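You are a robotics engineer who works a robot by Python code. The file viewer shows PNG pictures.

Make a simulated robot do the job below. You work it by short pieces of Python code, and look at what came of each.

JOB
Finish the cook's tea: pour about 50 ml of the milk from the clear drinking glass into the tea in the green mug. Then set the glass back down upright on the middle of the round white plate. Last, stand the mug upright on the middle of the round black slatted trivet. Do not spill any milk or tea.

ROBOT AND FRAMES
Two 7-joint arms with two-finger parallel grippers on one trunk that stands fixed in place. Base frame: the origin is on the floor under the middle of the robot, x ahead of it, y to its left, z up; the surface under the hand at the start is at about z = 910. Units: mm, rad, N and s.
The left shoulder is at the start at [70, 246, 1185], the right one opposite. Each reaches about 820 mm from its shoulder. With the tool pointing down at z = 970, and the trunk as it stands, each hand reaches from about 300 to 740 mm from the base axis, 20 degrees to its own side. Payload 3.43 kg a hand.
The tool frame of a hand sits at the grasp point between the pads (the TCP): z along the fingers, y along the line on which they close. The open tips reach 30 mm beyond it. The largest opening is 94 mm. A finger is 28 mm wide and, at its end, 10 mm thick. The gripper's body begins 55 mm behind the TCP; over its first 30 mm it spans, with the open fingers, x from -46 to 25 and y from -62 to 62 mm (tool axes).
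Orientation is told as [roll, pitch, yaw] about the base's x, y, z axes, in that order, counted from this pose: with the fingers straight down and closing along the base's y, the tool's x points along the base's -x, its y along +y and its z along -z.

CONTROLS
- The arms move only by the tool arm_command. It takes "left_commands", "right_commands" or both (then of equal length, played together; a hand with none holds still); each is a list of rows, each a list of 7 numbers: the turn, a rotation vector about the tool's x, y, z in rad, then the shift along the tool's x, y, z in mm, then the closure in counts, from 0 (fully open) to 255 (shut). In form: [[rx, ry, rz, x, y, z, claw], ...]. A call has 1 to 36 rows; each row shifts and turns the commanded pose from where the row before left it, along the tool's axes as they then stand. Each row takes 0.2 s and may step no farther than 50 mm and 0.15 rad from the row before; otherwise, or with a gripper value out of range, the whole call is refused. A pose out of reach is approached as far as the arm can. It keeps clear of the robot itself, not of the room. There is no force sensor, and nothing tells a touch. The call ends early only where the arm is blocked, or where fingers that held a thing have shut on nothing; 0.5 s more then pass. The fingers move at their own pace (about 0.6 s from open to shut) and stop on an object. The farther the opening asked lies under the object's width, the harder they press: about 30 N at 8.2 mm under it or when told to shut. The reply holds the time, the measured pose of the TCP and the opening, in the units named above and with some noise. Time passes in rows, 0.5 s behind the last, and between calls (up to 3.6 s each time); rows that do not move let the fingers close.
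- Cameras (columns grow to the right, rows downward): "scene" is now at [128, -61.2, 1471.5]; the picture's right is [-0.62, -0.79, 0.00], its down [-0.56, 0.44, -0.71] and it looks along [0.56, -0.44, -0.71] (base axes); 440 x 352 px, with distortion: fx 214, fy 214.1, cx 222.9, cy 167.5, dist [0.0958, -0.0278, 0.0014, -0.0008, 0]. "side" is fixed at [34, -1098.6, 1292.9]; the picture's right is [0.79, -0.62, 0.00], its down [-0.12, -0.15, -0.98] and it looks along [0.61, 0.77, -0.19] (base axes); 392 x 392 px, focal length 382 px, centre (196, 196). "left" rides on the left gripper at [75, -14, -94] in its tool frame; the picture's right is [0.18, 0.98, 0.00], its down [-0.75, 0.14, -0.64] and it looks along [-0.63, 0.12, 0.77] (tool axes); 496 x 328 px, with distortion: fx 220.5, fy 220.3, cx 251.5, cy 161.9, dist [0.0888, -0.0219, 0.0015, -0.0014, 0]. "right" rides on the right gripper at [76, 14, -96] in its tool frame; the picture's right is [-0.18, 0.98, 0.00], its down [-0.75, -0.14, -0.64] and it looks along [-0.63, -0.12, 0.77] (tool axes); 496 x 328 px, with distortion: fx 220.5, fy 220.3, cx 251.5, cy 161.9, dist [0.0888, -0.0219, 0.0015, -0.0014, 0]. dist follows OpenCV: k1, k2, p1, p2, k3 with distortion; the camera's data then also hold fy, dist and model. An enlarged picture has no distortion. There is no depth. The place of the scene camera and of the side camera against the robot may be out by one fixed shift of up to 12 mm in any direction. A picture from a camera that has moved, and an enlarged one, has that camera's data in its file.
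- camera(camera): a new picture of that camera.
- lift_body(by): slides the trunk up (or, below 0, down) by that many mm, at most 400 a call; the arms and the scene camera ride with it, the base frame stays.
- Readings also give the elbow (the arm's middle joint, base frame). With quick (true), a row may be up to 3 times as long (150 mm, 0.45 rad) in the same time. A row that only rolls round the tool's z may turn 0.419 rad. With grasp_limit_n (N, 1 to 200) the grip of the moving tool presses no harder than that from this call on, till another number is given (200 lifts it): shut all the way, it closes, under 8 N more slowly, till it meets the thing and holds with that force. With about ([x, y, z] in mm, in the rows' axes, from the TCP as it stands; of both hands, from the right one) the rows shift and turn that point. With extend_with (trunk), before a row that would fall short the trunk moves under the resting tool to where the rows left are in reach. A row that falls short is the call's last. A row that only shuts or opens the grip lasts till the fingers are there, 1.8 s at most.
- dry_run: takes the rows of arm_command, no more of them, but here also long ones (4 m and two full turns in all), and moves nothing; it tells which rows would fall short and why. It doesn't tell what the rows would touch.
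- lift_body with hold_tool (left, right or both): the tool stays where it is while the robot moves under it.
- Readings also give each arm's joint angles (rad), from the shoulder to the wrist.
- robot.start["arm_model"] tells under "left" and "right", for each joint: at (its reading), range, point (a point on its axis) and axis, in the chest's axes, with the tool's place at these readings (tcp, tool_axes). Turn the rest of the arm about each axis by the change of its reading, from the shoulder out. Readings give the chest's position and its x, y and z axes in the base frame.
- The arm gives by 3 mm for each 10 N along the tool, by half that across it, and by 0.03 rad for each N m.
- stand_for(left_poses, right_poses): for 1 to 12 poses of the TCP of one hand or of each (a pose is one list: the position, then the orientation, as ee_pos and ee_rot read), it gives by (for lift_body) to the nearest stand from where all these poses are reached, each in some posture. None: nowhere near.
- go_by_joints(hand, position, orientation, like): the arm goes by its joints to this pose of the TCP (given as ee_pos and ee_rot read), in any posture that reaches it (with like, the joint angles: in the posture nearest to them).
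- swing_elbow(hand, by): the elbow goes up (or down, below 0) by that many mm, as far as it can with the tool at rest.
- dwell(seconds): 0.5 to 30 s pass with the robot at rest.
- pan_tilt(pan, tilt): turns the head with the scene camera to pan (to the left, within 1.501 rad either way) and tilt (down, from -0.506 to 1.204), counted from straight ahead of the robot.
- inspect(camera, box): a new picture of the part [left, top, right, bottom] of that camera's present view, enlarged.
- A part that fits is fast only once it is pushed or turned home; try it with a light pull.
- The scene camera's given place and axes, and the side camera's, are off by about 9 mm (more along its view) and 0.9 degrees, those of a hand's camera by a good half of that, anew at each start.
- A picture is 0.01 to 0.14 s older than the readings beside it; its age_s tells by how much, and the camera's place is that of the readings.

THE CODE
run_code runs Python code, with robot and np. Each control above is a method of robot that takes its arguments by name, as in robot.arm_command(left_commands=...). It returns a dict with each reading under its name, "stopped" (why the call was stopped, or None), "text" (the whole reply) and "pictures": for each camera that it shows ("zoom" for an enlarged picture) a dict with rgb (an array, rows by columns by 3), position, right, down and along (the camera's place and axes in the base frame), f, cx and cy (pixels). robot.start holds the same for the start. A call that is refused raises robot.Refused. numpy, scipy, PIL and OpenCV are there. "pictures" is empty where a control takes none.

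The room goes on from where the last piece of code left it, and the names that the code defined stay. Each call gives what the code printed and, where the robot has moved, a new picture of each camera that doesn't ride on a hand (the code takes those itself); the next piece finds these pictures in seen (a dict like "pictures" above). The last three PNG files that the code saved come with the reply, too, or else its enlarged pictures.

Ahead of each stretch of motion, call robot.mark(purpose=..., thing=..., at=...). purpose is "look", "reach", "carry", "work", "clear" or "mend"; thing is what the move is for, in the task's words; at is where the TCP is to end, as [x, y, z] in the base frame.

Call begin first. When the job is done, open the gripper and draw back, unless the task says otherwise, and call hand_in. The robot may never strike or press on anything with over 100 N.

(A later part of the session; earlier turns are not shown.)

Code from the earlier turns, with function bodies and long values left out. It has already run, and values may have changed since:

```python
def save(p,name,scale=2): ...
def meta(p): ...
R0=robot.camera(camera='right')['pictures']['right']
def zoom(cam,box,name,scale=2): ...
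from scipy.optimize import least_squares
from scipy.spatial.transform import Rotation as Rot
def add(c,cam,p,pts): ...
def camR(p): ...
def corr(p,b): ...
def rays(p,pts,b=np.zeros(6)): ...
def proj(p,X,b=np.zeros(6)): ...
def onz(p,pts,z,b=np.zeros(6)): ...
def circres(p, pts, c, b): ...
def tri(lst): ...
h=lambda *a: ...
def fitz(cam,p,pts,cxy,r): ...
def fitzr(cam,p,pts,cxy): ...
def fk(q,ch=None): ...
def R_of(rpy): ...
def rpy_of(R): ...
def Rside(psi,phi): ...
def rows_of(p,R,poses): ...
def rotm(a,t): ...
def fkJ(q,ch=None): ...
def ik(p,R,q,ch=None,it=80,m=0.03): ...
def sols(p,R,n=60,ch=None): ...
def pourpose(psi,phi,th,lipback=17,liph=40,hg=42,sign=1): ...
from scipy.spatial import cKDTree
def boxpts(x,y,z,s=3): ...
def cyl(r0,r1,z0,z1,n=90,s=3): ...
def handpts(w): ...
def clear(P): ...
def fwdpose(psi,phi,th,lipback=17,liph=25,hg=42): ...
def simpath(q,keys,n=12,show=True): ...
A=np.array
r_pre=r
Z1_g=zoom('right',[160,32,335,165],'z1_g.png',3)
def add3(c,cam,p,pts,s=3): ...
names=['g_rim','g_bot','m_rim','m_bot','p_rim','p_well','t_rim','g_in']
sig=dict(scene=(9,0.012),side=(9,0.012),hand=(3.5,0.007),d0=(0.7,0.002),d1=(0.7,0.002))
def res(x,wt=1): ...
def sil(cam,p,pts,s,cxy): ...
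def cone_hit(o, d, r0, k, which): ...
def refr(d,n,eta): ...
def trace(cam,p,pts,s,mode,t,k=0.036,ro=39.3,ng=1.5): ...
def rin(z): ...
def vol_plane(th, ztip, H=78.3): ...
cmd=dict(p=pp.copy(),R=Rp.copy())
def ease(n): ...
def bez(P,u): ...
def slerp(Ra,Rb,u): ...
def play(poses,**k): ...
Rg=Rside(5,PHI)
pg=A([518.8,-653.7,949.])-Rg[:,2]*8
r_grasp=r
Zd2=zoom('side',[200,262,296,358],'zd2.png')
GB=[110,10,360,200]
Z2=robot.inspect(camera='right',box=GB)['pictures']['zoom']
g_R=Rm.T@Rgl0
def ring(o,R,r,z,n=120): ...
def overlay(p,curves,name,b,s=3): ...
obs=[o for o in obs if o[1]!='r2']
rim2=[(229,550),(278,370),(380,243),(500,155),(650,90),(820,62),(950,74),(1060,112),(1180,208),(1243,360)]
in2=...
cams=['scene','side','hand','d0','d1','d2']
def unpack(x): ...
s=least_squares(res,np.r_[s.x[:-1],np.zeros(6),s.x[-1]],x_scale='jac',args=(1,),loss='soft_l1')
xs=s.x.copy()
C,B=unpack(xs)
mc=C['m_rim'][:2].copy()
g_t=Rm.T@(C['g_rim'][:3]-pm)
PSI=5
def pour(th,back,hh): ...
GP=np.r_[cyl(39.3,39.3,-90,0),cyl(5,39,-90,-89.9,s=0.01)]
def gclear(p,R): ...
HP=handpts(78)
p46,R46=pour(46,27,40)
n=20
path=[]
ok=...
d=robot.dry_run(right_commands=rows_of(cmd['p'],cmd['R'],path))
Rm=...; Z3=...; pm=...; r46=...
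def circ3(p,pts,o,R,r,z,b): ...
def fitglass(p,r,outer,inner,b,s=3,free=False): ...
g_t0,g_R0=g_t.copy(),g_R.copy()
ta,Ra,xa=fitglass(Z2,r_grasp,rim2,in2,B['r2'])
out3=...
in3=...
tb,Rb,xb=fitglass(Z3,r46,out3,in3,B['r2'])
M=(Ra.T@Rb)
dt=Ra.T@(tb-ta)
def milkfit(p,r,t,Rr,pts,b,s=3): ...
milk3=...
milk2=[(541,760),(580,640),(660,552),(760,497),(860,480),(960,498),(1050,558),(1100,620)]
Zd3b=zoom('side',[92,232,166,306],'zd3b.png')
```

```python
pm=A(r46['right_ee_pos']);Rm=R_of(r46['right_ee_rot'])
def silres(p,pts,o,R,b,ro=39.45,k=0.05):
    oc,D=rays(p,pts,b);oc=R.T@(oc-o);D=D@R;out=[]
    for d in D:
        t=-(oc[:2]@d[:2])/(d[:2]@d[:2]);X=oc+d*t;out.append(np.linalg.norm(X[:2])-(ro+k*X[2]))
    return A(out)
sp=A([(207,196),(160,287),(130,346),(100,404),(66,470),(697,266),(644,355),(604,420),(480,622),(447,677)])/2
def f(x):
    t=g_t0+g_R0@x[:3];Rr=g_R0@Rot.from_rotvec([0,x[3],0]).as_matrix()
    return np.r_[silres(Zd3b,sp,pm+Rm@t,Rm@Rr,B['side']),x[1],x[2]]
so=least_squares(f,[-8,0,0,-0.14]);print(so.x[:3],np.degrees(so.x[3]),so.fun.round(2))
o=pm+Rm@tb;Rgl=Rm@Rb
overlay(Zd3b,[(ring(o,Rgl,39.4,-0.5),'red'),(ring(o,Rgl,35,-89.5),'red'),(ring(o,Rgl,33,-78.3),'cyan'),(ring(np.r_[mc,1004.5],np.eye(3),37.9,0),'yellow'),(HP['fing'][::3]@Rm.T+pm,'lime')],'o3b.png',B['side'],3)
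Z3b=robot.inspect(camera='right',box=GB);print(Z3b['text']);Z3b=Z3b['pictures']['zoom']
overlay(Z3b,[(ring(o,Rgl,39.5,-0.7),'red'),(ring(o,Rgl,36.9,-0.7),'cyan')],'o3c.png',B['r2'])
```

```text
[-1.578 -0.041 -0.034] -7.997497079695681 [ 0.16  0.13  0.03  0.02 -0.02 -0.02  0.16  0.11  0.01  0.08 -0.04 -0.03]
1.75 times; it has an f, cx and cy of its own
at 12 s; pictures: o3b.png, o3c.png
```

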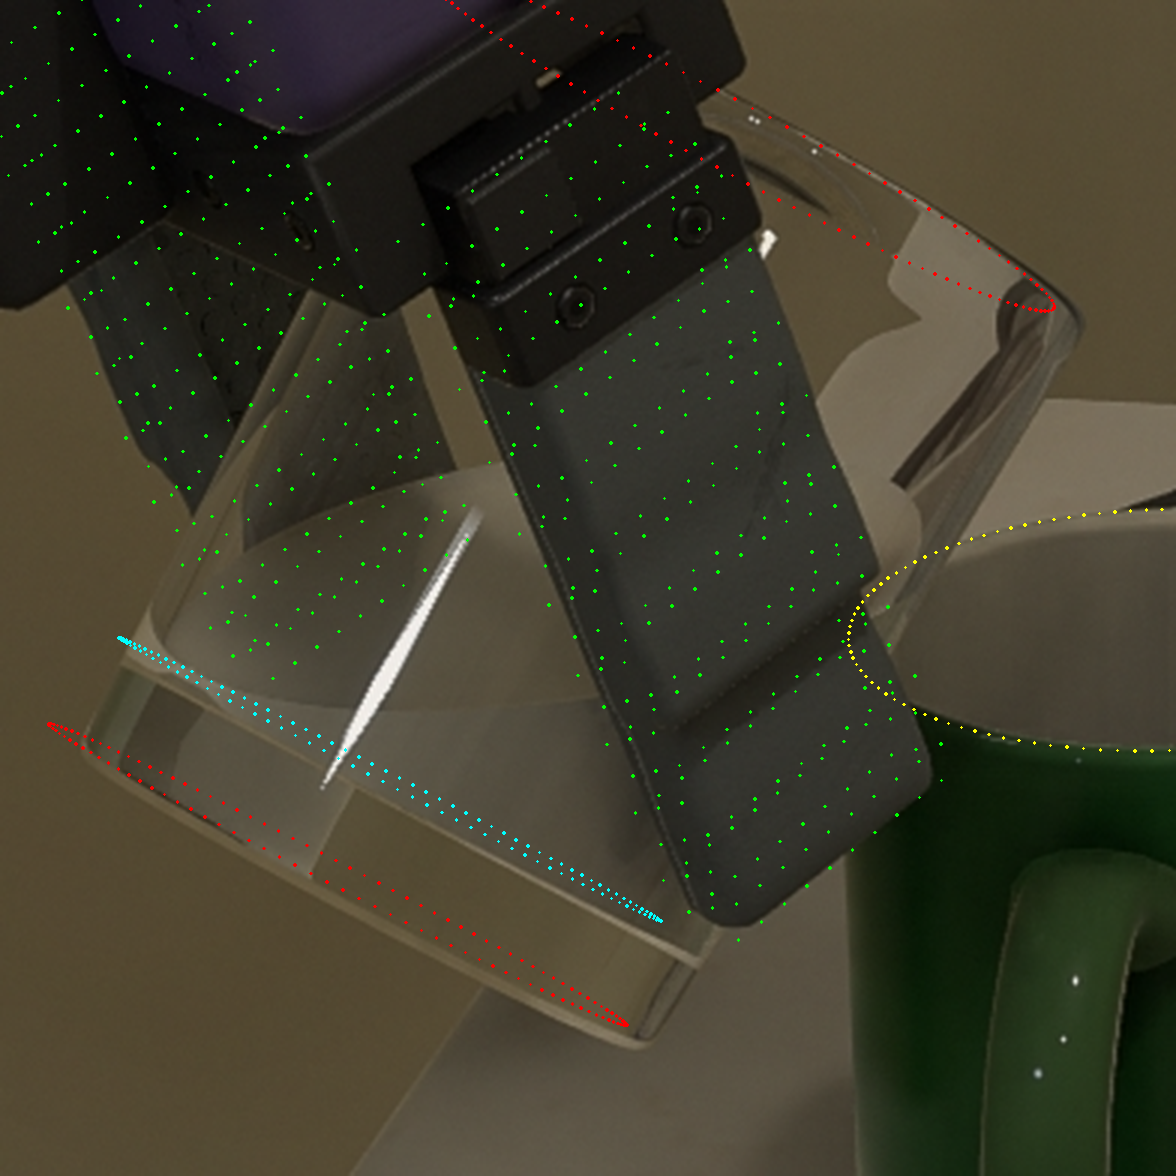

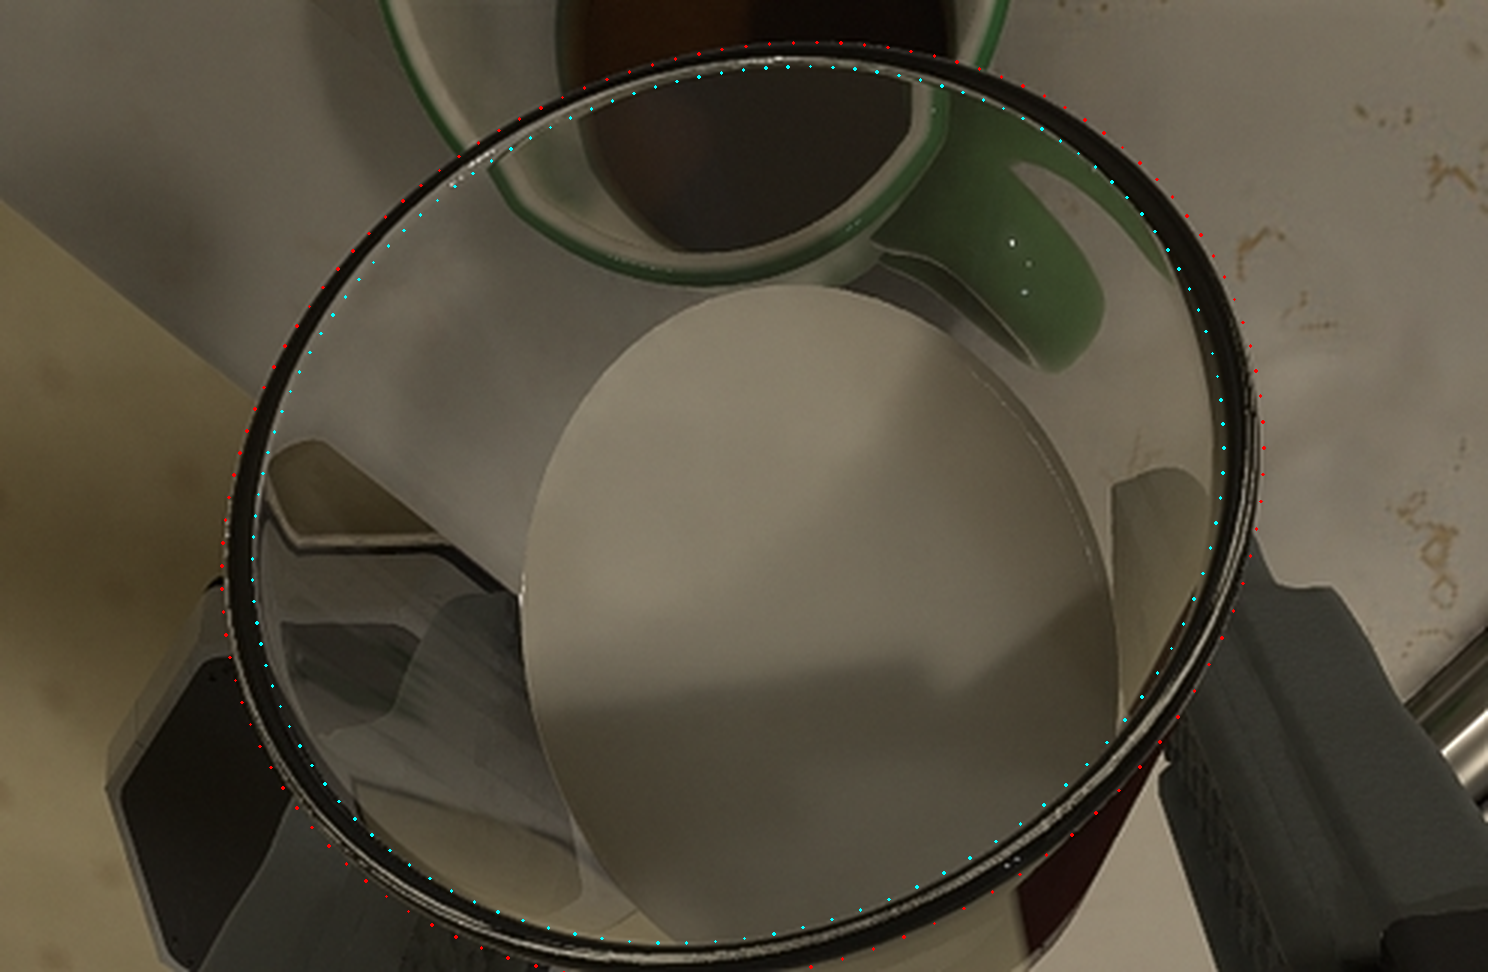

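```python
def intool(p,r,pts,b,y):
    pm=A(r['right_ee_pos']);Rm=R_of(r['right_ee_rot']);o,d=rays(p,pts,b);o=Rm.T@(o-pm);d=d@Rm
    return o+d*((y-o[1])/d[:,1])[:,None]
for y in (52,54,56):
    print(y,intool(Zd2,r_grasp,A([(508,475),(488,550)])/2,B['side'],y).round(1).tolist(),intool(Zd3b,r46,A([(461,150),(385,204)])/2,B['side'],y).round(1).tolist())
print('tip',intool(Zd2,r_grasp,A([(689,460),(664,565)])/2,B['side'],49).round(1).tolist(),intool(Zd3b,r46,A([(615,530),(505,613)])/2,B['side'],49).round(1).tolist())
def sidefit(p,r,sp,rp):
    pm=A(r['right_ee_pos']);Rm=R_of(r['right_ee_rot'])
    def f(x):
        t=g_t0+g_R0@A([x[0],0,x[1]]);Rr=g_R0@Rot.from_rotvec([0,x[2],0]).as_matrix()
        return np.r_[silres(p,A(sp)/2,pm+Rm@t,Rm@Rr,B['side']),circ3(p,A(rp)/2,pm+Rm@t,Rm@Rr,38.1,-0.7,B['side'])-1.3]
    so=least_squares(f,[-2,0,-0.14 if p is not Zd2 else 0]);print(so.x[:2],np.degrees(so.x[2]),so.fun.round(2))
sidefit(Zd2,r_grasp,[(267,250),(632,270),(624,350),(616,425),(596,595)],[(266,202),(310,150),(430,129),(560,152),(636,222)])
sidefit(Zd3b,r46,sp*2,[(500,70),(600,122),(690,180),(722,218)])
Zp3=zoom('right',[170,150,320,240],'zp3.png',3)
```

```text
52 [[6.0, 52.0, -43.6], [-8.9, 52.0, -43.3]] [[10.0, 52.0, -45.0], [-4.7, 52.0, -44.8]]
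54 [[6.7, 54.0, -46.9], [-8.2, 54.0, -46.5]] [[9.0, 54.0, -46.2], [-5.6, 54.0, -46.0]]
56 [[7.3, 56.0, -50.1], [-7.5, 56.0, -49.8]] [[8.0, 56.0, -47.4], [-6.5, 56.0, -47.3]]
tip [[11.4, 49.0, 28.1], [-11.3, 49.0, 29.7]] [[12.3, 49.0, 31.5], [-10.3, 49.0, 31.0]]
[ 0.737 -0.675] -0.3415523965293678 [ 0.38  0.28  0.31  0.24 -0.33  0.27 -0.14  0.09  0.1   0.16]
[-1.899  0.868] -8.193823394670636 [ 0.13  0.14  0.08  0.09  0.08  0.18  0.32  0.24  0.03  0.08 -0.27  0.24  0.06 -0.59]
zp3.png {'position': array([ 370.9, -528.7, 1163.6]), 'right': array([-0.09 , -0.994, -0.065]), 'down': array([-0.941,  0.063,  0.332]), 'along': array([-0.326,  0.091, -0.941]), 'f': 736.7, 'cx': 268.6, 'cy': 52.8, 'age_s': 0.089} (324, 496, 3)
at 12 s; pictures: zp3.png
```

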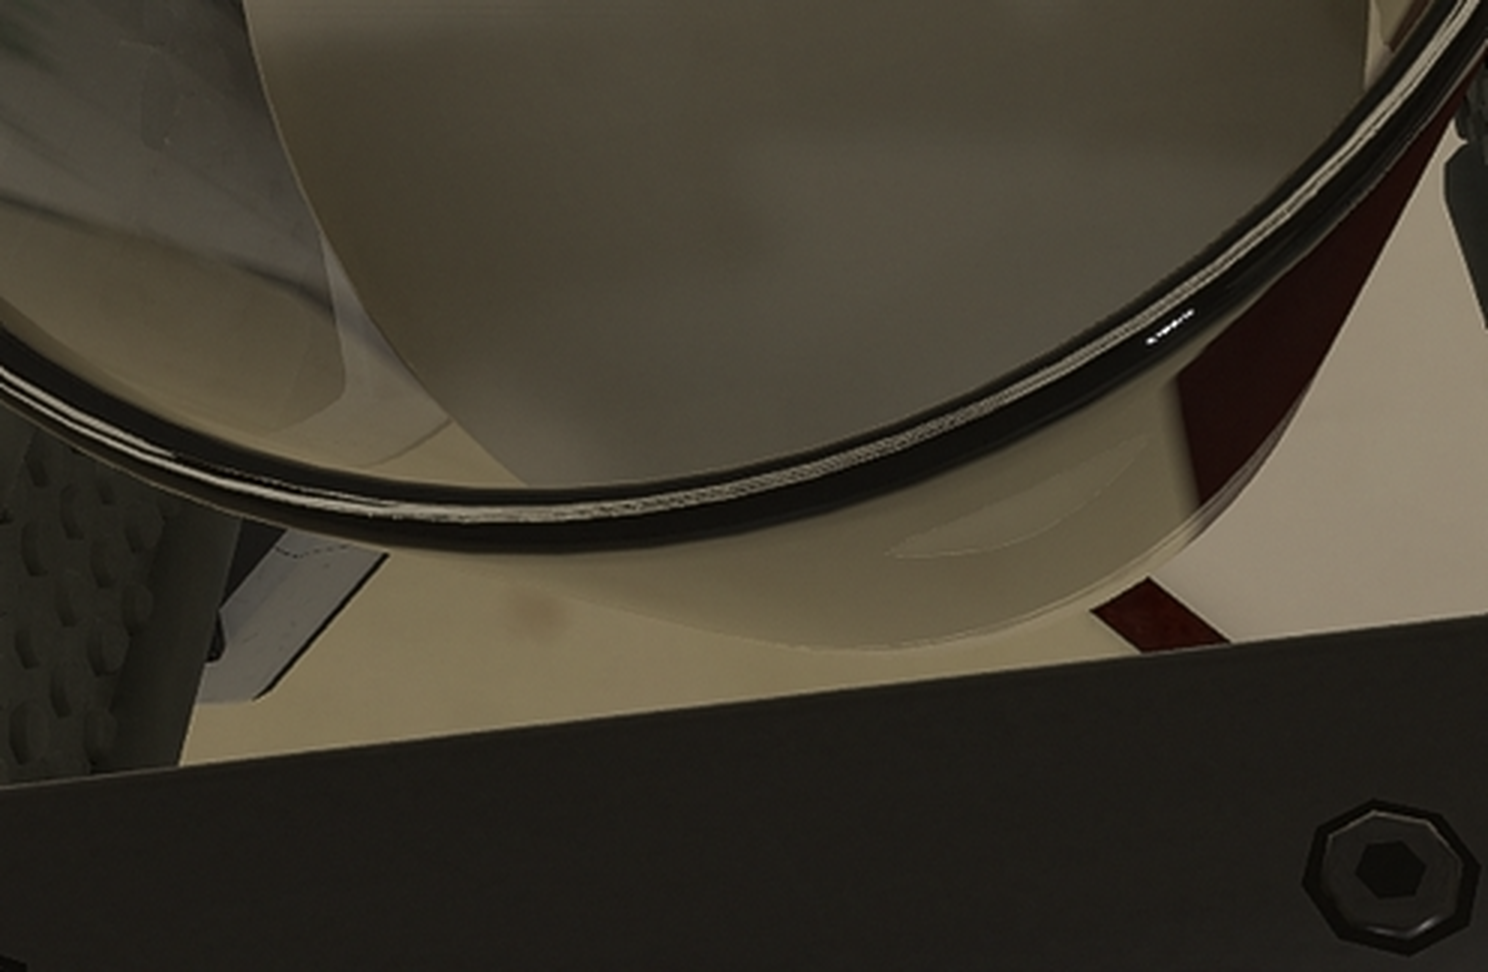

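```python
def toolcam(p,r):
    # picture with its camera expressed in the tool frame
    pm=A(r['right_ee_pos']);Rm=R_of(r['right_ee_rot']);q=dict(p)
    q['position']=Rm.T@(p['position']-pm)
    for k in('right','down','along'):q[k]=Rm.T@p[k]
    return q
for p,r_ in ((Z1_g,r_pre),(Z2,r_grasp),(Z3,r46),(Z3b,r46),(Zp3,r46)):
    q=toolcam(p,r_);print(q['position'],q['along'],q['right'],p['f'],p['cx'],p['cy'])
def fit2(items,b,x0=np.zeros(5)):
    def f(x):
        t=g_t0+g_R0@x[:3];R=g_R0@Rot.from_rotvec([x[3],x[4],0]).as_matrix();out=[]
        for kind,p,pts in items:
            pts=A(pts)/3
            if kind=='out':out.append(circ3(p,pts,t,R,38.1,-0.7,b)-1.3)
            if kind=='in':out.append(circ3(p,pts,t,R,38.1,-0.7,b)+1.3)
            if kind=='sil':out.append(silres(p,pts,t,R,b))
            if kind=='bot':out.append(circ3(p,pts,t,R,35.1,-89.8,b))
        return np.concatenate(out)
    so=least_squares(f,x0,x_scale=[1,1,1,.02,.02]);x=so.x
    print('shift',x[:3].round(1),'rot',np.degrees(x[3:]).round(2),so.fun.round(2));return x
T2=toolcam(Z2,r_grasp);T3=toolcam(Z3,r46);Tp3=toolcam(Zp3,r46)
xa=fit2([('out',T2,rim2),('in',T2,in2[:10]),('sil',T2,[(440,860),(520,908),(620,965),(1215,570),(1170,715),(1125,870)])],B['r2'])
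xb=fit2([('out',T3,out3[:14]),('in',T3,in3[:1]+in3[9:]),('in',Tp3,[(100,385),(300,468),(500,489),(800,458),(1050,362),(1300,170)]),('sil',Tp3,[(500,578),(700,630),(1400,245),(1315,400)]),('bot',Tp3,[(780,646),(870,650),(980,635),(1100,594),(1195,537)])],B['r2'])
```

```text
[ 76.699  16.645 -95.807] [-0.63  -0.117  0.768] [-0.184  0.983 -0.001] 550.1 257.1 316.6
[ 77.684  16.365 -97.096] [-0.632 -0.119  0.765] [-0.183  0.983  0.001] 386.1 274.4 257.7
[ 75.933  16.767 -98.453] [-0.631 -0.118  0.767] [-0.184  0.983 -0.   ] 386.1 274.4 257.7
[ 75.933  16.767 -98.453] [-0.631 -0.118  0.767] [-0.184  0.983 -0.   ] 386.1 274.4 257.7
[ 75.933  16.767 -98.453] [-0.631 -0.118  0.767] [-0.184  0.983 -0.   ] 736.7 268.6 52.8
shift [-1.  -0.1  0.4] rot [-0.59 -0.43] [ 0.02  0.16  0.06 -0.01 -0.02 -0.04 -0.15 -0.21 -0.24 -0.17  0.42  0.03 -0.11  0.16 -0.13 -0.14 -0.24  0.11  0.27 -0.01  0.16 -0.02 -0.59  0.34  0.14  0.16]
shift [-8.2 -0.4 -0.3] rot [-0.94 -9.16] [-0.03  0.52  0.08 -0.47 -0.31 -0.17 -0.14 -0.13 -0.06 -0.03 -0.21 -0.15 -0.16 -0.3   0.53  0.4   0.48  0.23 -0.23 -0.53 -0.47 -0.04  0.06  0.11  0.21 -0.23
 -0.03 -0.19  0.06  0.27  0.22  0.06  1.06  0.86  1.14  0.37 -0.33 -0.87 -0.93 -0.65]
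at 12 s; pictures: none, as the robot has not moved
```

```python
_T=[toolcam(p,r_) for p,r_ in ((R0,robot.start),(Z1_g,r_pre),(Z2,r_grasp),(Z3,r46))]
CT={k:np.mean([t[k] for t in _T],0) for k in('position','right','down','along')};print(CT)
def tcam(p): q=dict(p);q.update(CT);return q
def wcam(p,r):
    pm=A(r['right_ee_pos']);Rm=R_of(r['right_ee_rot']);q=dict(p);q['position']=pm+Rm@CT['position']
    for k in('right','down','along'):q[k]=Rm@CT[k]
    return q
rr={'right':robot.start,'r1':r_pre,'r2':r_grasp}
obs=[(c,cam,wcam(p,rr[cam]) if cam in rr else p,pts) for c,cam,p,pts in obs if cam!='r3']
Z1_g=wcam(Z1_g,r_pre)
add3('m_rim','r3',wcam(Z3,r46),[(393,8),(420,62),(470,135),(996,8),(976,55)])
cams=['scene','side','hand','d0','d1','d2','d3'];sig['d3']=sig['d1']
s=least_squares(res,np.r_[xs[:-1],np.zeros(6),xs[-1]],x_scale='jac',args=(1,),loss='soft_l1');xs3=s.x.copy()
C,B=unpack(xs3)
for n in names: print(n,C[n].round(1))
for n in cams: print(n,B[n][:3].round(1),B[n][3:]*1000)
mc=C['m_rim'][:2].copy()
pm=A(r_grasp['right_ee_pos']);Rm=R_of(r_grasp['right_ee_rot']);g_t0=Rm.T@(C['g_rim'][:3]-pm)
T2=tcam(Z2);T3=tcam(Z3);Tp3=tcam(Zp3)
xa=fit2([('out',T2,rim2),('in',T2,in2[:10])],B['hand'])
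xb=fit2([('out',T3,out3[:14]),('in',T3,in3[:1]+in3[9:]),('in',Tp3,[(100,385),(300,468),(500,489),(800,458),(1050,362),(1300,170)])],B['hand'])
def slipped(deg,piv=-36):
    M=rotm(A([0,1.,0]),np.radians(deg));c=A([0,0,piv])
    return g_t0+g_R0@(c-M@c),g_R0@M
g_t,g_R=slipped(-8.1)
Tm=cKDTree(np.r_[cyl(40,40,910,1005,180,1.5),cyl(35.5,35.5,940,1005,180,1.5)]+np.r_[mc,0])
lip=cmd['p']+cmd['R']@(g_t+g_R@A([39.3,0,0]));print('lip now',lip,gclear(cmd['p'],cmd['R']))
for a in ((52,21,34),(57,18,30),(63,16,25),(69,15,21)):
    p,R=pour(*a);print(a,p.round(1),gclear(p,R),clear(HP['fing']@R.T+p))
p52,R52=pour(52,21,34)
path=[(cmd['p']+(p52-cmd['p'])*u,slerp(cmd['R'],R52,u),255) for u in ease(7)]
assert min(min(gclear(p,R)[0]) for p,R,_ in path)>=10
robot.mark(purpose='work',thing='milk from the clear drinking glass into the green mug',at=pour(69,15,21)[0].round(1).tolist())
r=play(path);r52=r
GB2=[105,5,365,225]
Z4=robot.inspect(camera='right',box=GB2)['pictures']['zoom']
overlay(tcam(Z4),[(ring(g_t,g_R,39.4,-0.7),'red'),(ring(g_t,g_R,36.8,-0.7),'cyan')],'o4.png',B['hand'])
Zd4=zoom('side',[96,228,176,308],'zd4.png')
```

```text
{'position': array([ 76.776,  15.915, -96.965]), 'right': array([-0.184,  0.983, -0.   ]), 'down': array([-0.754, -0.141, -0.642]), 'along': array([-0.631, -0.118,  0.767])}
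g_rim [ 521.2 -653.   998.4   39.5]
g_bot [ 520.8 -653.1  908.2   35.3]
m_rim [ 429.  -505.8 1002.7   38.1]
m_bot [ 429.  -505.3  910.2   37.5]
p_rim [ 736.7 -557.7  929.2  126.4]
p_well [ 736.7 -557.6  911.9   73.3]
t_rim [ 577.3 -385.6  923.    89.5]
g_in [ 521.2 -653.1  997.5   37.5]
scene [-0.6  6.6 10.4] [ 7.829 13.968 -7.321]
side [-0.2  4.8 17.3] [ 2.427  4.227 -5.417]
hand [-1.2 -2.8 -1.1] [ 1.324 -4.328  4.631]
d0 [0.2 0.7 0.1] [ 2.387  0.469 -0.398]
d1 [-0.2 -0.5  0.4] [-0.359  0.791  1.523]
d2 [ 0.   0.7 -0.6] [-4.815 -1.951 -0.622]
d3 [0.3 0.3 0.2] [-0.456  0.361  0.209]
shift [-0.  -0.4  0.7] rot [-0.2  -0.56] [-0.13 -0.02 -0.08 -0.07  0.03  0.1   0.04 -0.   -0.07 -0.1   0.26 -0.05 -0.1   0.23 -0.05 -0.09 -0.22  0.09  0.24 -0.  ]
shift [-5.6 -0.4  1.2] rot [-0.5  -8.49] [-0.29  0.32 -0.   -0.4  -0.14  0.06  0.12  0.13  0.15  0.11 -0.19 -0.22 -0.28 -0.42  0.28  0.3   0.37  0.17 -0.17 -0.4  -0.31  0.09  0.1   0.01 -0.01 -0.18
  0.09 -0.03  0.2   0.36  0.23]
lip now [ 400.369 -509.148 1049.705] ((19, 30), 979)
(52, 21, 34) [ 341.8 -514.1 1050.5] ((15, 29), 983) (43, 35)
(57, 18, 30) [ 346.1 -513.7 1052.2] ((13, 28), 986) (42, 34)
(63, 16, 25) [ 350.3 -513.4 1054. ] ((11, 27), 989) (42, 34)
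(69, 15, 21) [ 354.1 -513.  1056.4] ((10, 27), 993) (42, 35)
t 13.9 stopped None pos [ 341.6 -514.9 1048.8] err [-0.2 -0.8 -1.7] roterr [-0.     0.002  0.001] w 78.2 q [2.349, -0.209, -1.152, 2.073, 1.424, -1.285, 1.815] elbow [288.3, -214.4, 1379.1] chest [0.4, -0.4, 1185.0]
zd4.png {'position': array([   34. , -1098.6,  1292.9]), 'right': array([ 0.787, -0.617,  0.   ]), 'down': array([-0.119, -0.151, -0.981]), 'along': array([ 0.606,  0.772, -0.192]), 'f': 1870.8, 'cx': 490.0, 'cy': -156.8, 'age_s': 0.106} (392, 392, 3)
at 14 s; pictures: scene, side, o4.png, zd4.png
```

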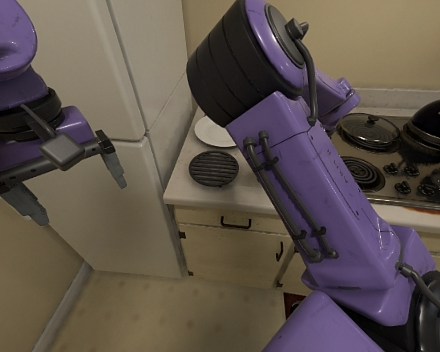

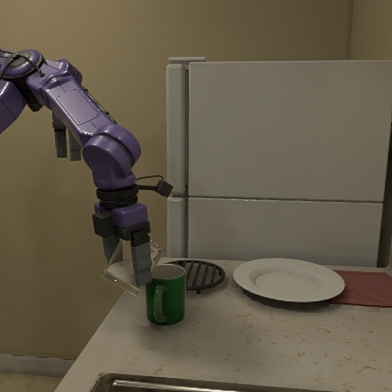

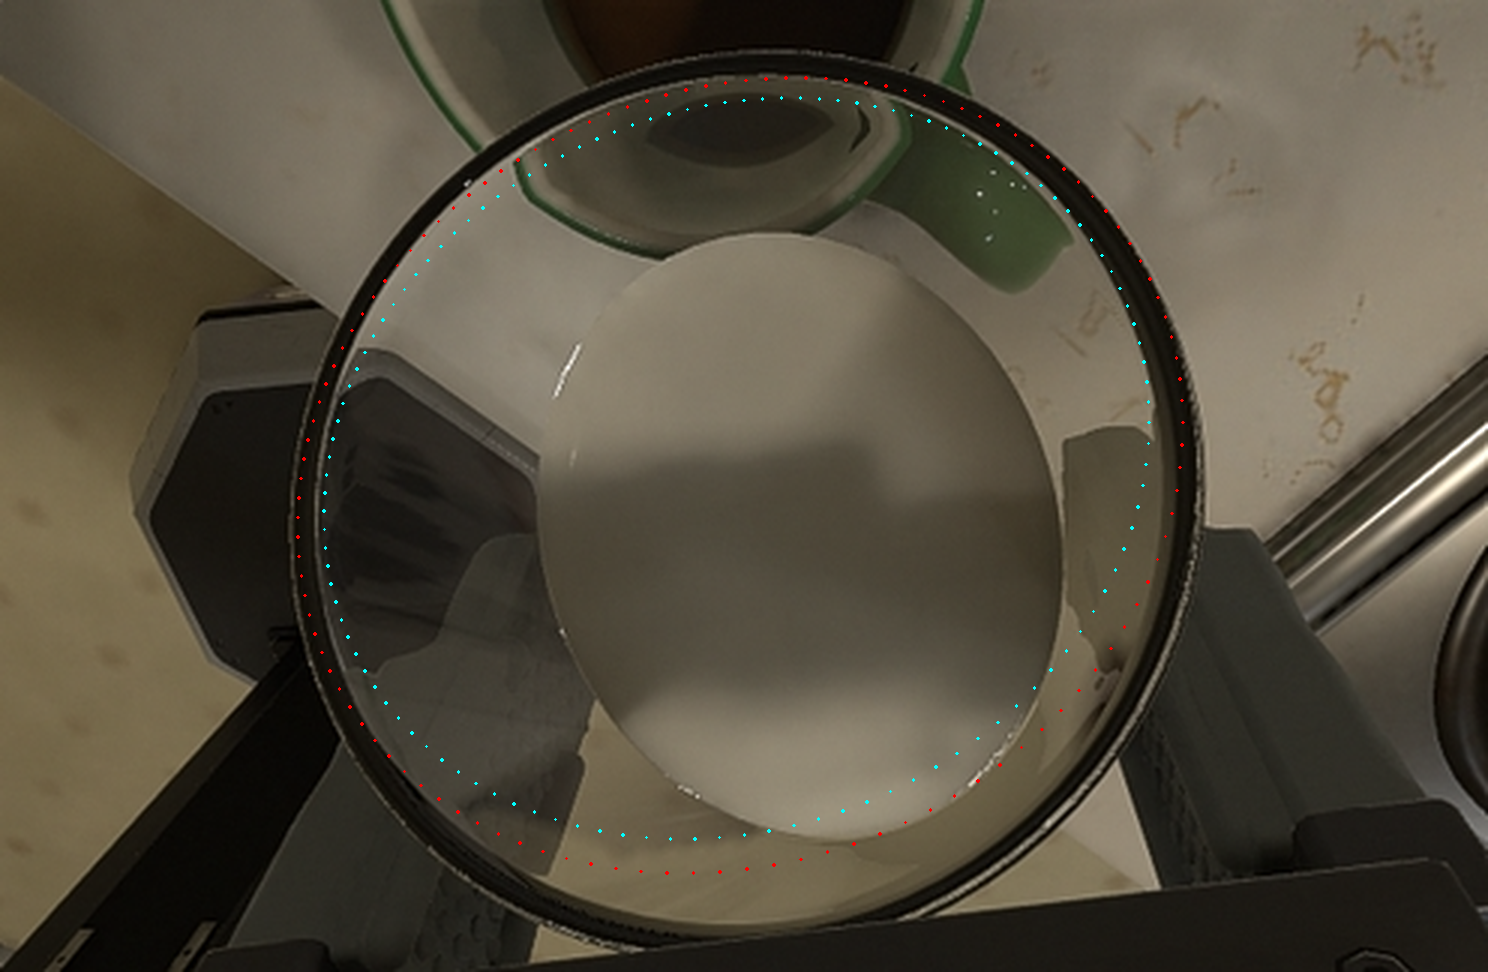

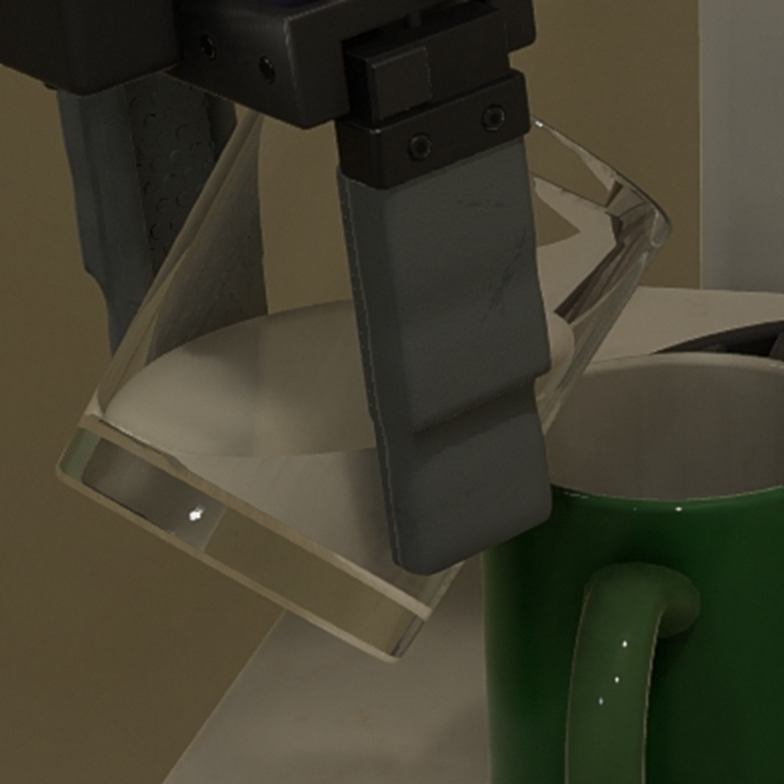

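```python
T4=tcam(Z4)
out4=[(289,540),(310,395),(370,262),(460,160),(570,92),(680,57),(790,46),(900,64),(1000,105),(1100,197),(1170,320),(1204,470),(1190,610),(1130,735),(300,650),(345,755)]
in4=[(560,885),(650,915),(750,924),(860,903),(970,850),(1070,760),(1140,640),(1175,490),(450,825),(370,730),(325,610)]
x4=fit2([('out',T4,out4),('in',T4,in4)],B['hand'],xb)
def sidefit(p,r,sp,rp,x0):
    pm=A(r['right_ee_pos']);Rm=R_of(r['right_ee_rot'])
    def f(x):
        t=g_t0+g_R0@A([x[0],0,x[1]]);Rr=g_R0@Rot.from_rotvec([0,x[2],0]).as_matrix()
        return np.r_[silres(p,A(sp)/2,pm+Rm@t,Rm@Rr,B['side']),circ3(p,A(rp)/2,pm+Rm@t,Rm@Rr,38.1,-0.7,B['side'])-1.3]
    so=least_squares(f,x0);print(so.x[:2],np.degrees(so.x[2]),so.fun.round(2))
sidefit(Zd4,r52,[(245,115),(180,237),(120,348),(66,449),(648,275),(600,350),(560,412),(450,582),(408,644)],[(540,120),(620,172),(668,220)],[-10,0,-0.35])
r=robot.dwell(seconds=1.0);r52b=r;print(r['clock'],r['right_ee_pos'],r['right_width'])
Z4b=robot.inspect(camera='right',box=GB2)['pictures']['zoom']
t4=g_t0+g_R0@x4[:3];R4=g_R0@Rot.from_rotvec([x4[3],x4[4],0]).as_matrix()
overlay(tcam(Z4b),[(ring(t4,R4,39.4,-0.7),'red'),(ring(t4,R4,36.8,-0.7),'cyan')],'o4b.png',B['hand'])
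Zd4b=zoom('side',[96,228,176,308],'zd4b.png')
```

```text
shift [-11.9  -0.5  -0.2] rot [  0.26 -19.51] [-0.25 -0.38 -0.09  0.08 -0.02 -0.06  0.13  0.15  0.31 -0.19 -0.5  -0.21  0.16  0.02  0.24  0.33 -0.54 -0.26  0.05  0.09  0.12  0.11 -0.02  0.25  0.1   0.22
  0.14]
[-9.619  2.753] -19.759594637742225 [ 0.6   0.23  0.03 -0.24  0.27  0.29  0.26  0.12 -0.21  0.03  0.28 -0.33]
14.9 [341.7, -515.0, 1048.7] 78.2
zd4b.png {'position': array([   34. , -1098.6,  1292.9]), 'right': array([ 0.787, -0.617,  0.   ]), 'down': array([-0.119, -0.151, -0.981]), 'along': array([ 0.606,  0.772, -0.192]), 'f': 1870.8, 'cx': 490.0, 'cy': -156.8, 'age_s': 0.104} (392, 392, 3)
at 15 s; pictures: scene, side, o4b.png, zd4b.png
```

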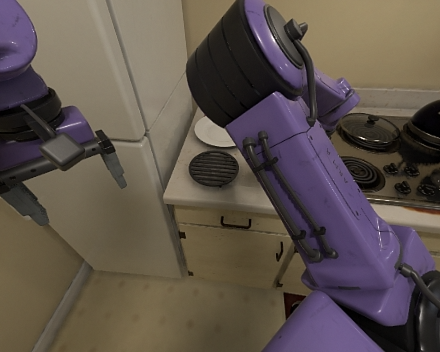

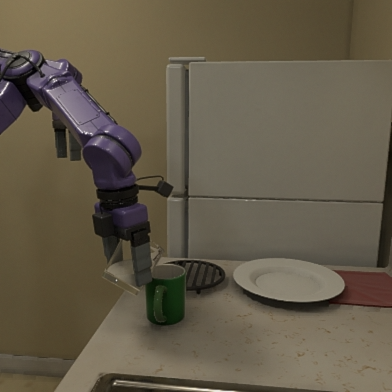

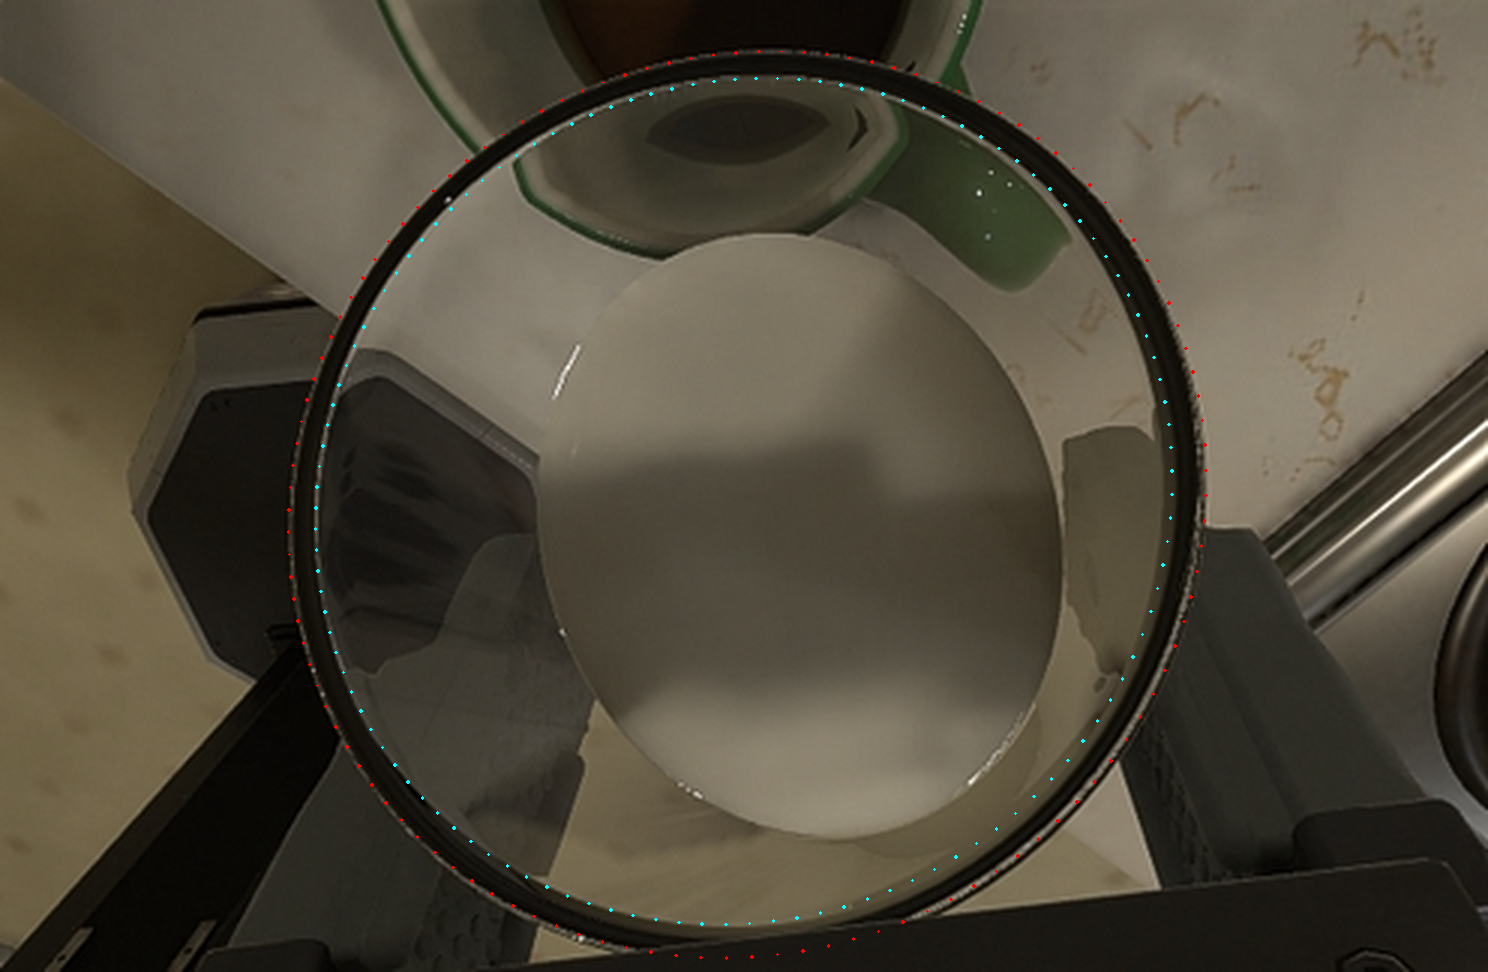

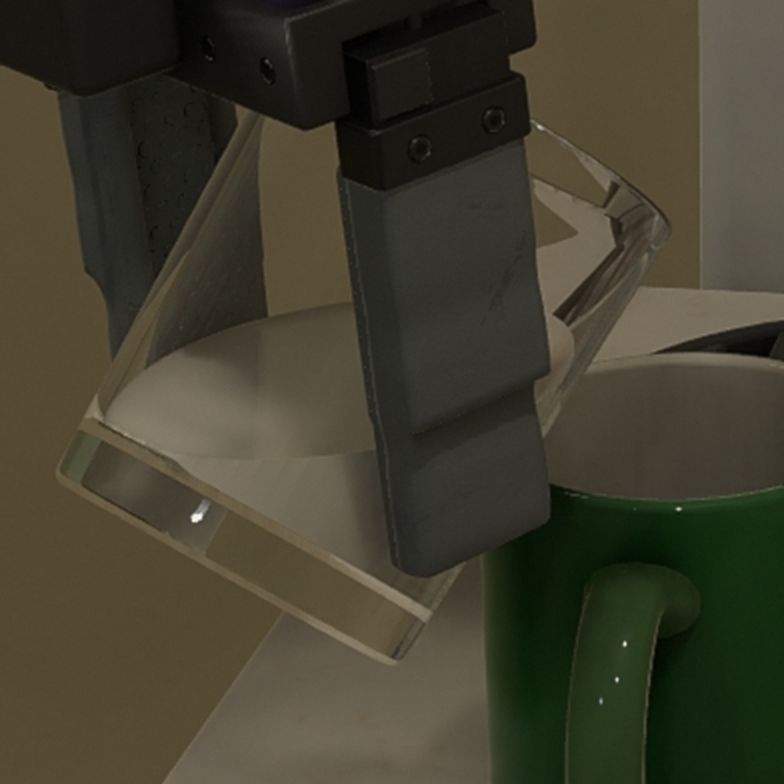

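```python
g_t,g_R=slipped(-19.2,-35.5);print(g_R0.T@(g_t-g_t0))
MZ=1003.5
Tm=cKDTree(np.r_[cyl(40,40,910,MZ+0.5,180,1.5),cyl(35.5,35.5,940,MZ+0.5,180,1.5)]+np.r_[mc,0])
Zax=A([0,0,1.]);Yax=A([0,1.,0])
def pour2(th,back,hh,al,be):
    a=np.radians(al);l=A([np.cos(a),np.sin(a),0]);R1_=rotm(Zax,a)@rotm(Yax,np.radians(th))
    lip=np.r_[mc,MZ+hh]-l*back;o=lip-R1_@A([39.3,0,0]);R=R1_@rotm(Zax,-np.radians(be))@g_R.T
    return o-R@g_t,R
GP=np.r_[cyl(36.5,39.6,-90.3,0),cyl(5,36,-90.3,-90.2,s=0.01)]
qn=A(r52['right_joint angles'])
for al,be in((-45,-55),(-55,-62),(-65,-70)):
    print('al,be',al,be)
    for a in ((50,23,44),(56,19,38),(62,17,32),(69,15,27)):
        p,R=pour2(*a,al,be);print(a,p.round(0),gclear(p,R),{k:clear(v@R.T+p) for k,v in HP.items()})
    keys=[('t50',*pour2(50,23,44,al,be)),('t71',*pour2(71,15,27,al,be)),('t40',*pour2(40,25,55,al,be)),('up',A([430,-480,1085.]),Rside(0,42.2)),('overpl',A([720,-556,1020.]),Rside(-8,42.2)),('plate',A([727,-557,957.]),Rside(-8,42.2))]
    print(robot.dry_run(right_commands=rows_of(cmd['p'],cmd['R'],[(p,R,255) for _,p,R in keys]))['text'], np.degrees(Rot.from_matrix(cmd['R'].T@keys[0][2]).magnitude()))
    simpath(qn,keys)
```

```text
[-11.675   0.     -1.975]
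al,be -45 -55
(50, 23, 44) [ 361. -453. 1055.] ((24, 64), 992) {'fing': (15, 53), 'body': (65, 70), 'wrist': (144, 142), 'cam': (96, 102)}
(56, 19, 38) [ 365. -457. 1056.] ((20, 59), 993) {'fing': (15, 50), 'body': (59, 62), 'wrist': (137, 135), 'cam': (88, 93)}
(62, 17, 32) [ 367. -459. 1056.] ((18, 54), 996) {'fing': (16, 48), 'body': (53, 55), 'wrist': (130, 127), 'cam': (79, 84)}
(69, 15, 27) [ 371. -463. 1058.] ((17, 49), 1001) {'fing': (17, 46), 'body': (48, 48), 'wrist': (122, 120), 'cam': (68, 77)}
every row is in reach 40.47377158082731
  t50      [ 2.55  0.16 -0.99  1.95  1.49 -1.72  2.26] [ 241. -316. 1411.] 0.0 0.22
  t71      [ 2.51  0.38 -0.87  1.67  1.44 -2.03  2.78] [ 240. -374. 1384.] 0.0 0.22
  t40      [ 2.58  0.08 -1.02  2.06  1.55 -1.6   2.04] [ 236. -295. 1420.] 0.0 0.22
  up       [ 2.62 -0.14 -0.96  2.26  2.11 -1.16  1.34] [ 229. -230. 1429.] 0.0 0.22
  overpl   [ 1.87  0.18 -0.82  0.9   1.83 -0.78  2.15] [ 345. -320. 1248.] 0.0 0.22
  plate    [ 1.7   0.24 -0.78  0.75  1.87 -0.71  2.1 ] [ 347. -334. 1201.] 0.0 0.22
al,be -55 -62
(50, 23, 44) [ 371. -443. 1054.] ((24, 68), 992) {'fing': (12, 57), 'body': (58, 65), 'wrist': (136, 134), 'cam': (91, 97)}
(56, 19, 38) [ 374. -447. 1055.] ((20, 62), 993) {'fing': (11, 53), 'body': (51, 57), 'wrist': (128, 125), 'cam': (82, 88)}
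(62, 17, 32) [ 376. -450. 1055.] ((18, 56), 996) {'fing': (12, 50), 'body': (45, 49), 'wrist': (121, 116), 'cam': (73, 79)}
(69, 15, 27) [ 379. -454. 1057.] ((17, 51), 1001) {'fing': (13, 48), 'body': (39, 42), 'wrist': (114, 108), 'cam': (64, 70)}
every row is in reach 45.95832471552316
  t50      [ 2.59  0.19 -0.97  2.    1.56 -1.68  2.25] [ 230. -324. 1416.] 0.0 0.22
  t71      [ 2.57  0.42 -0.87  1.74  1.5  -1.95  2.73] [ 224. -385. 1390.] 0.0 0.22
  t40      [ 2.61  0.1  -0.99  2.1   1.62 -1.57  2.03] [ 228. -299. 1424.] 0.0 0.22
  up       [ 2.61 -0.14 -0.96  2.26  2.11 -1.17  1.34] [ 231. -229. 1427.] 0.0 0.22
  overpl   [ 1.86  0.18 -0.83  0.9   1.84 -0.78  2.15] [ 345. -319. 1247.] 0.0 0.22
  plate    [ 1.7   0.23 -0.78  0.75  1.88 -0.71  2.11] [ 347. -334. 1201.] 0.0 0.22
al,be -65 -70
(50, 23, 44) [ 383. -435. 1053.] ((24, 71), 992) {'fing': (9, 59), 'body': (49, 60), 'wrist': (125, 124), 'cam': (86, 93)}
(56, 19, 38) [ 385. -440. 1053.] ((20, 64), 993) {'fing': (7, 55), 'body': (42, 51), 'wrist': (118, 114), 'cam': (77, 83)}
(62, 17, 32) [ 386. -443. 1053.] ((18, 59), 996) {'fing': (8, 51), 'body': (35, 44), 'wrist': (111, 105), 'cam': (67, 73)}
(69, 15, 27) [ 388. -447. 1055.] ((17, 54), 1001) {'fing': (8, 48), 'body': (29, 37), 'wrist': (105, 96), 'cam': (58, 63)}
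every row is in reach 51.764738335514615
  t50      [ 2.63  0.23 -0.94  2.05  1.64 -1.63  2.19] [ 220. -335. 1419.] 0.0 0.22
  t71      [ 2.63  0.47 -0.87  1.82  1.57 -1.86  2.64] [ 208. -398. 1392.] 0.0 0.22
  t40      [ 2.64  0.13 -0.96  2.14  1.7  -1.53  1.99] [ 221. -308. 1427.] 0.0 0.22
  up       [ 2.61 -0.15 -0.96  2.26  2.12 -1.17  1.34] [ 232. -228. 1427.] 0.0 0.22
  overpl   [ 1.86  0.18 -0.83  0.9   1.84 -0.79  2.15] [ 345. -319. 1247.] 0.0 0.22
  plate    [ 1.7   0.23 -0.79  0.75  1.89 -0.72  2.11] [ 347. -334. 1201.] 0.0 0.22
at 15 s; pictures: scene, side
```

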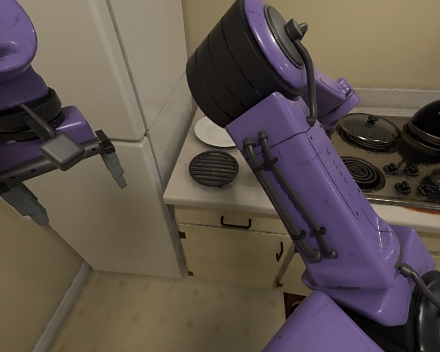

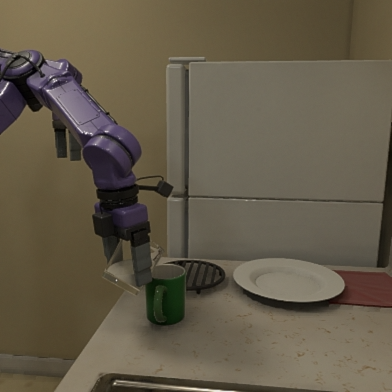

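```python
AL,BE=-52,-60
p51,R51=pour2(51,22,42,AL,BE)
mid=(cmd['p']+p51)/2+[-10,4,6]
path=[(bez([cmd['p'],mid,p51],u),slerp(cmd['R'],R51,u),255) for u in ease(12)]
ok=True
for p,R,_ in path:
    g=gclear(p,R);f=clear(np.r_[HP['fing'],HP['body']]@R.T+p);up=(R@g_R)[2]
    print(p.round(0),g,f,'tilt',np.degrees(np.arccos(up[2])).round(1),'gx',-up[0].round(2));ok&=min(*g[0],*f)>=10
d=robot.dry_run(right_commands=rows_of(cmd['p'],cmd['R'],path));print(d['text'])
assert ok and d['text'].startswith('every')
robot.mark(purpose='mend',thing='clear drinking glass',at=p51.round(1).tolist())
r=play(path);r51=r
Z5=robot.inspect(camera='right',box=GB2)['pictures']['zoom']
R5=robot.camera(camera='right')['pictures']['right'];save(R5,'r5.png')
overlay(tcam(Z5),[(ring(t4,R4,39.4,-0.7),'red'),(ring(t4,R4,36.8,-0.7),'cyan')],'o5.png',B['hand'])
Zd5=zoom('side',[96,218,192,314],'zd5.png',3)
```

```text
[ 342. -513. 1051.] ((16, 29), 983) (44, 35) tilt 40.7 gx 0.65
[ 342. -509. 1052.] ((16, 31), 984) (41, 34) tilt 40.1 gx 0.64
[ 343. -503. 1053.] ((16, 35), 985) (37, 31) tilt 39.5 gx 0.63
[ 345. -495. 1054.] ((16, 40), 986) (32, 30) tilt 39.3 gx 0.6
[ 347. -487. 1054.] ((17, 45), 987) (27, 31) tilt 39.6 gx 0.58
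[ 350. -479. 1055.] ((18, 50), 989) (22, 33) tilt 40.7 gx 0.54
[ 354. -470. 1055.] ((19, 55), 989) (16, 38) tilt 42.4 gx 0.51
[ 358. -463. 1055.] ((20, 59), 990) (13, 43) tilt 44.6 gx 0.47
[ 362. -456. 1055.] ((21, 62), 990) (11, 48) tilt 46.9 gx 0.44
[ 365. -451. 1054.] ((22, 64), 991) (12, 52) tilt 49.0 gx 0.41
[ 368. -448. 1054.] ((22, 65), 991) (12, 54) tilt 50.5 gx 0.4
[ 368. -447. 1054.] ((22, 65), 991) (12, 54) tilt 51.0 gx 0.39
every row is in reach
t 18.2 stopped None pos [ 369.7 -447.2 1053.5] err [ 1.2 -0.3 -0.1] roterr [0.002 0.003 0.003] w 78.1 q [2.574, 0.19, -0.969, 1.967, 1.538, -1.709, 2.274] elbow [234.6, -323.2, 1411.9] chest [0.4, -0.4, 1185.8]
zd5.png {'position': array([   34. , -1098.6,  1292.9]), 'right': array([ 0.787, -0.617,  0.   ]), 'down': array([-0.119, -0.151, -0.981]), 'along': array([ 0.606,  0.772, -0.192]), 'f': 1559.0, 'cx': 408.3, 'cy': -89.8, 'age_s': 0.081} (392, 392, 3)
at 19 s; pictures: scene, side, r5.png, o5.png, zd5.png
```

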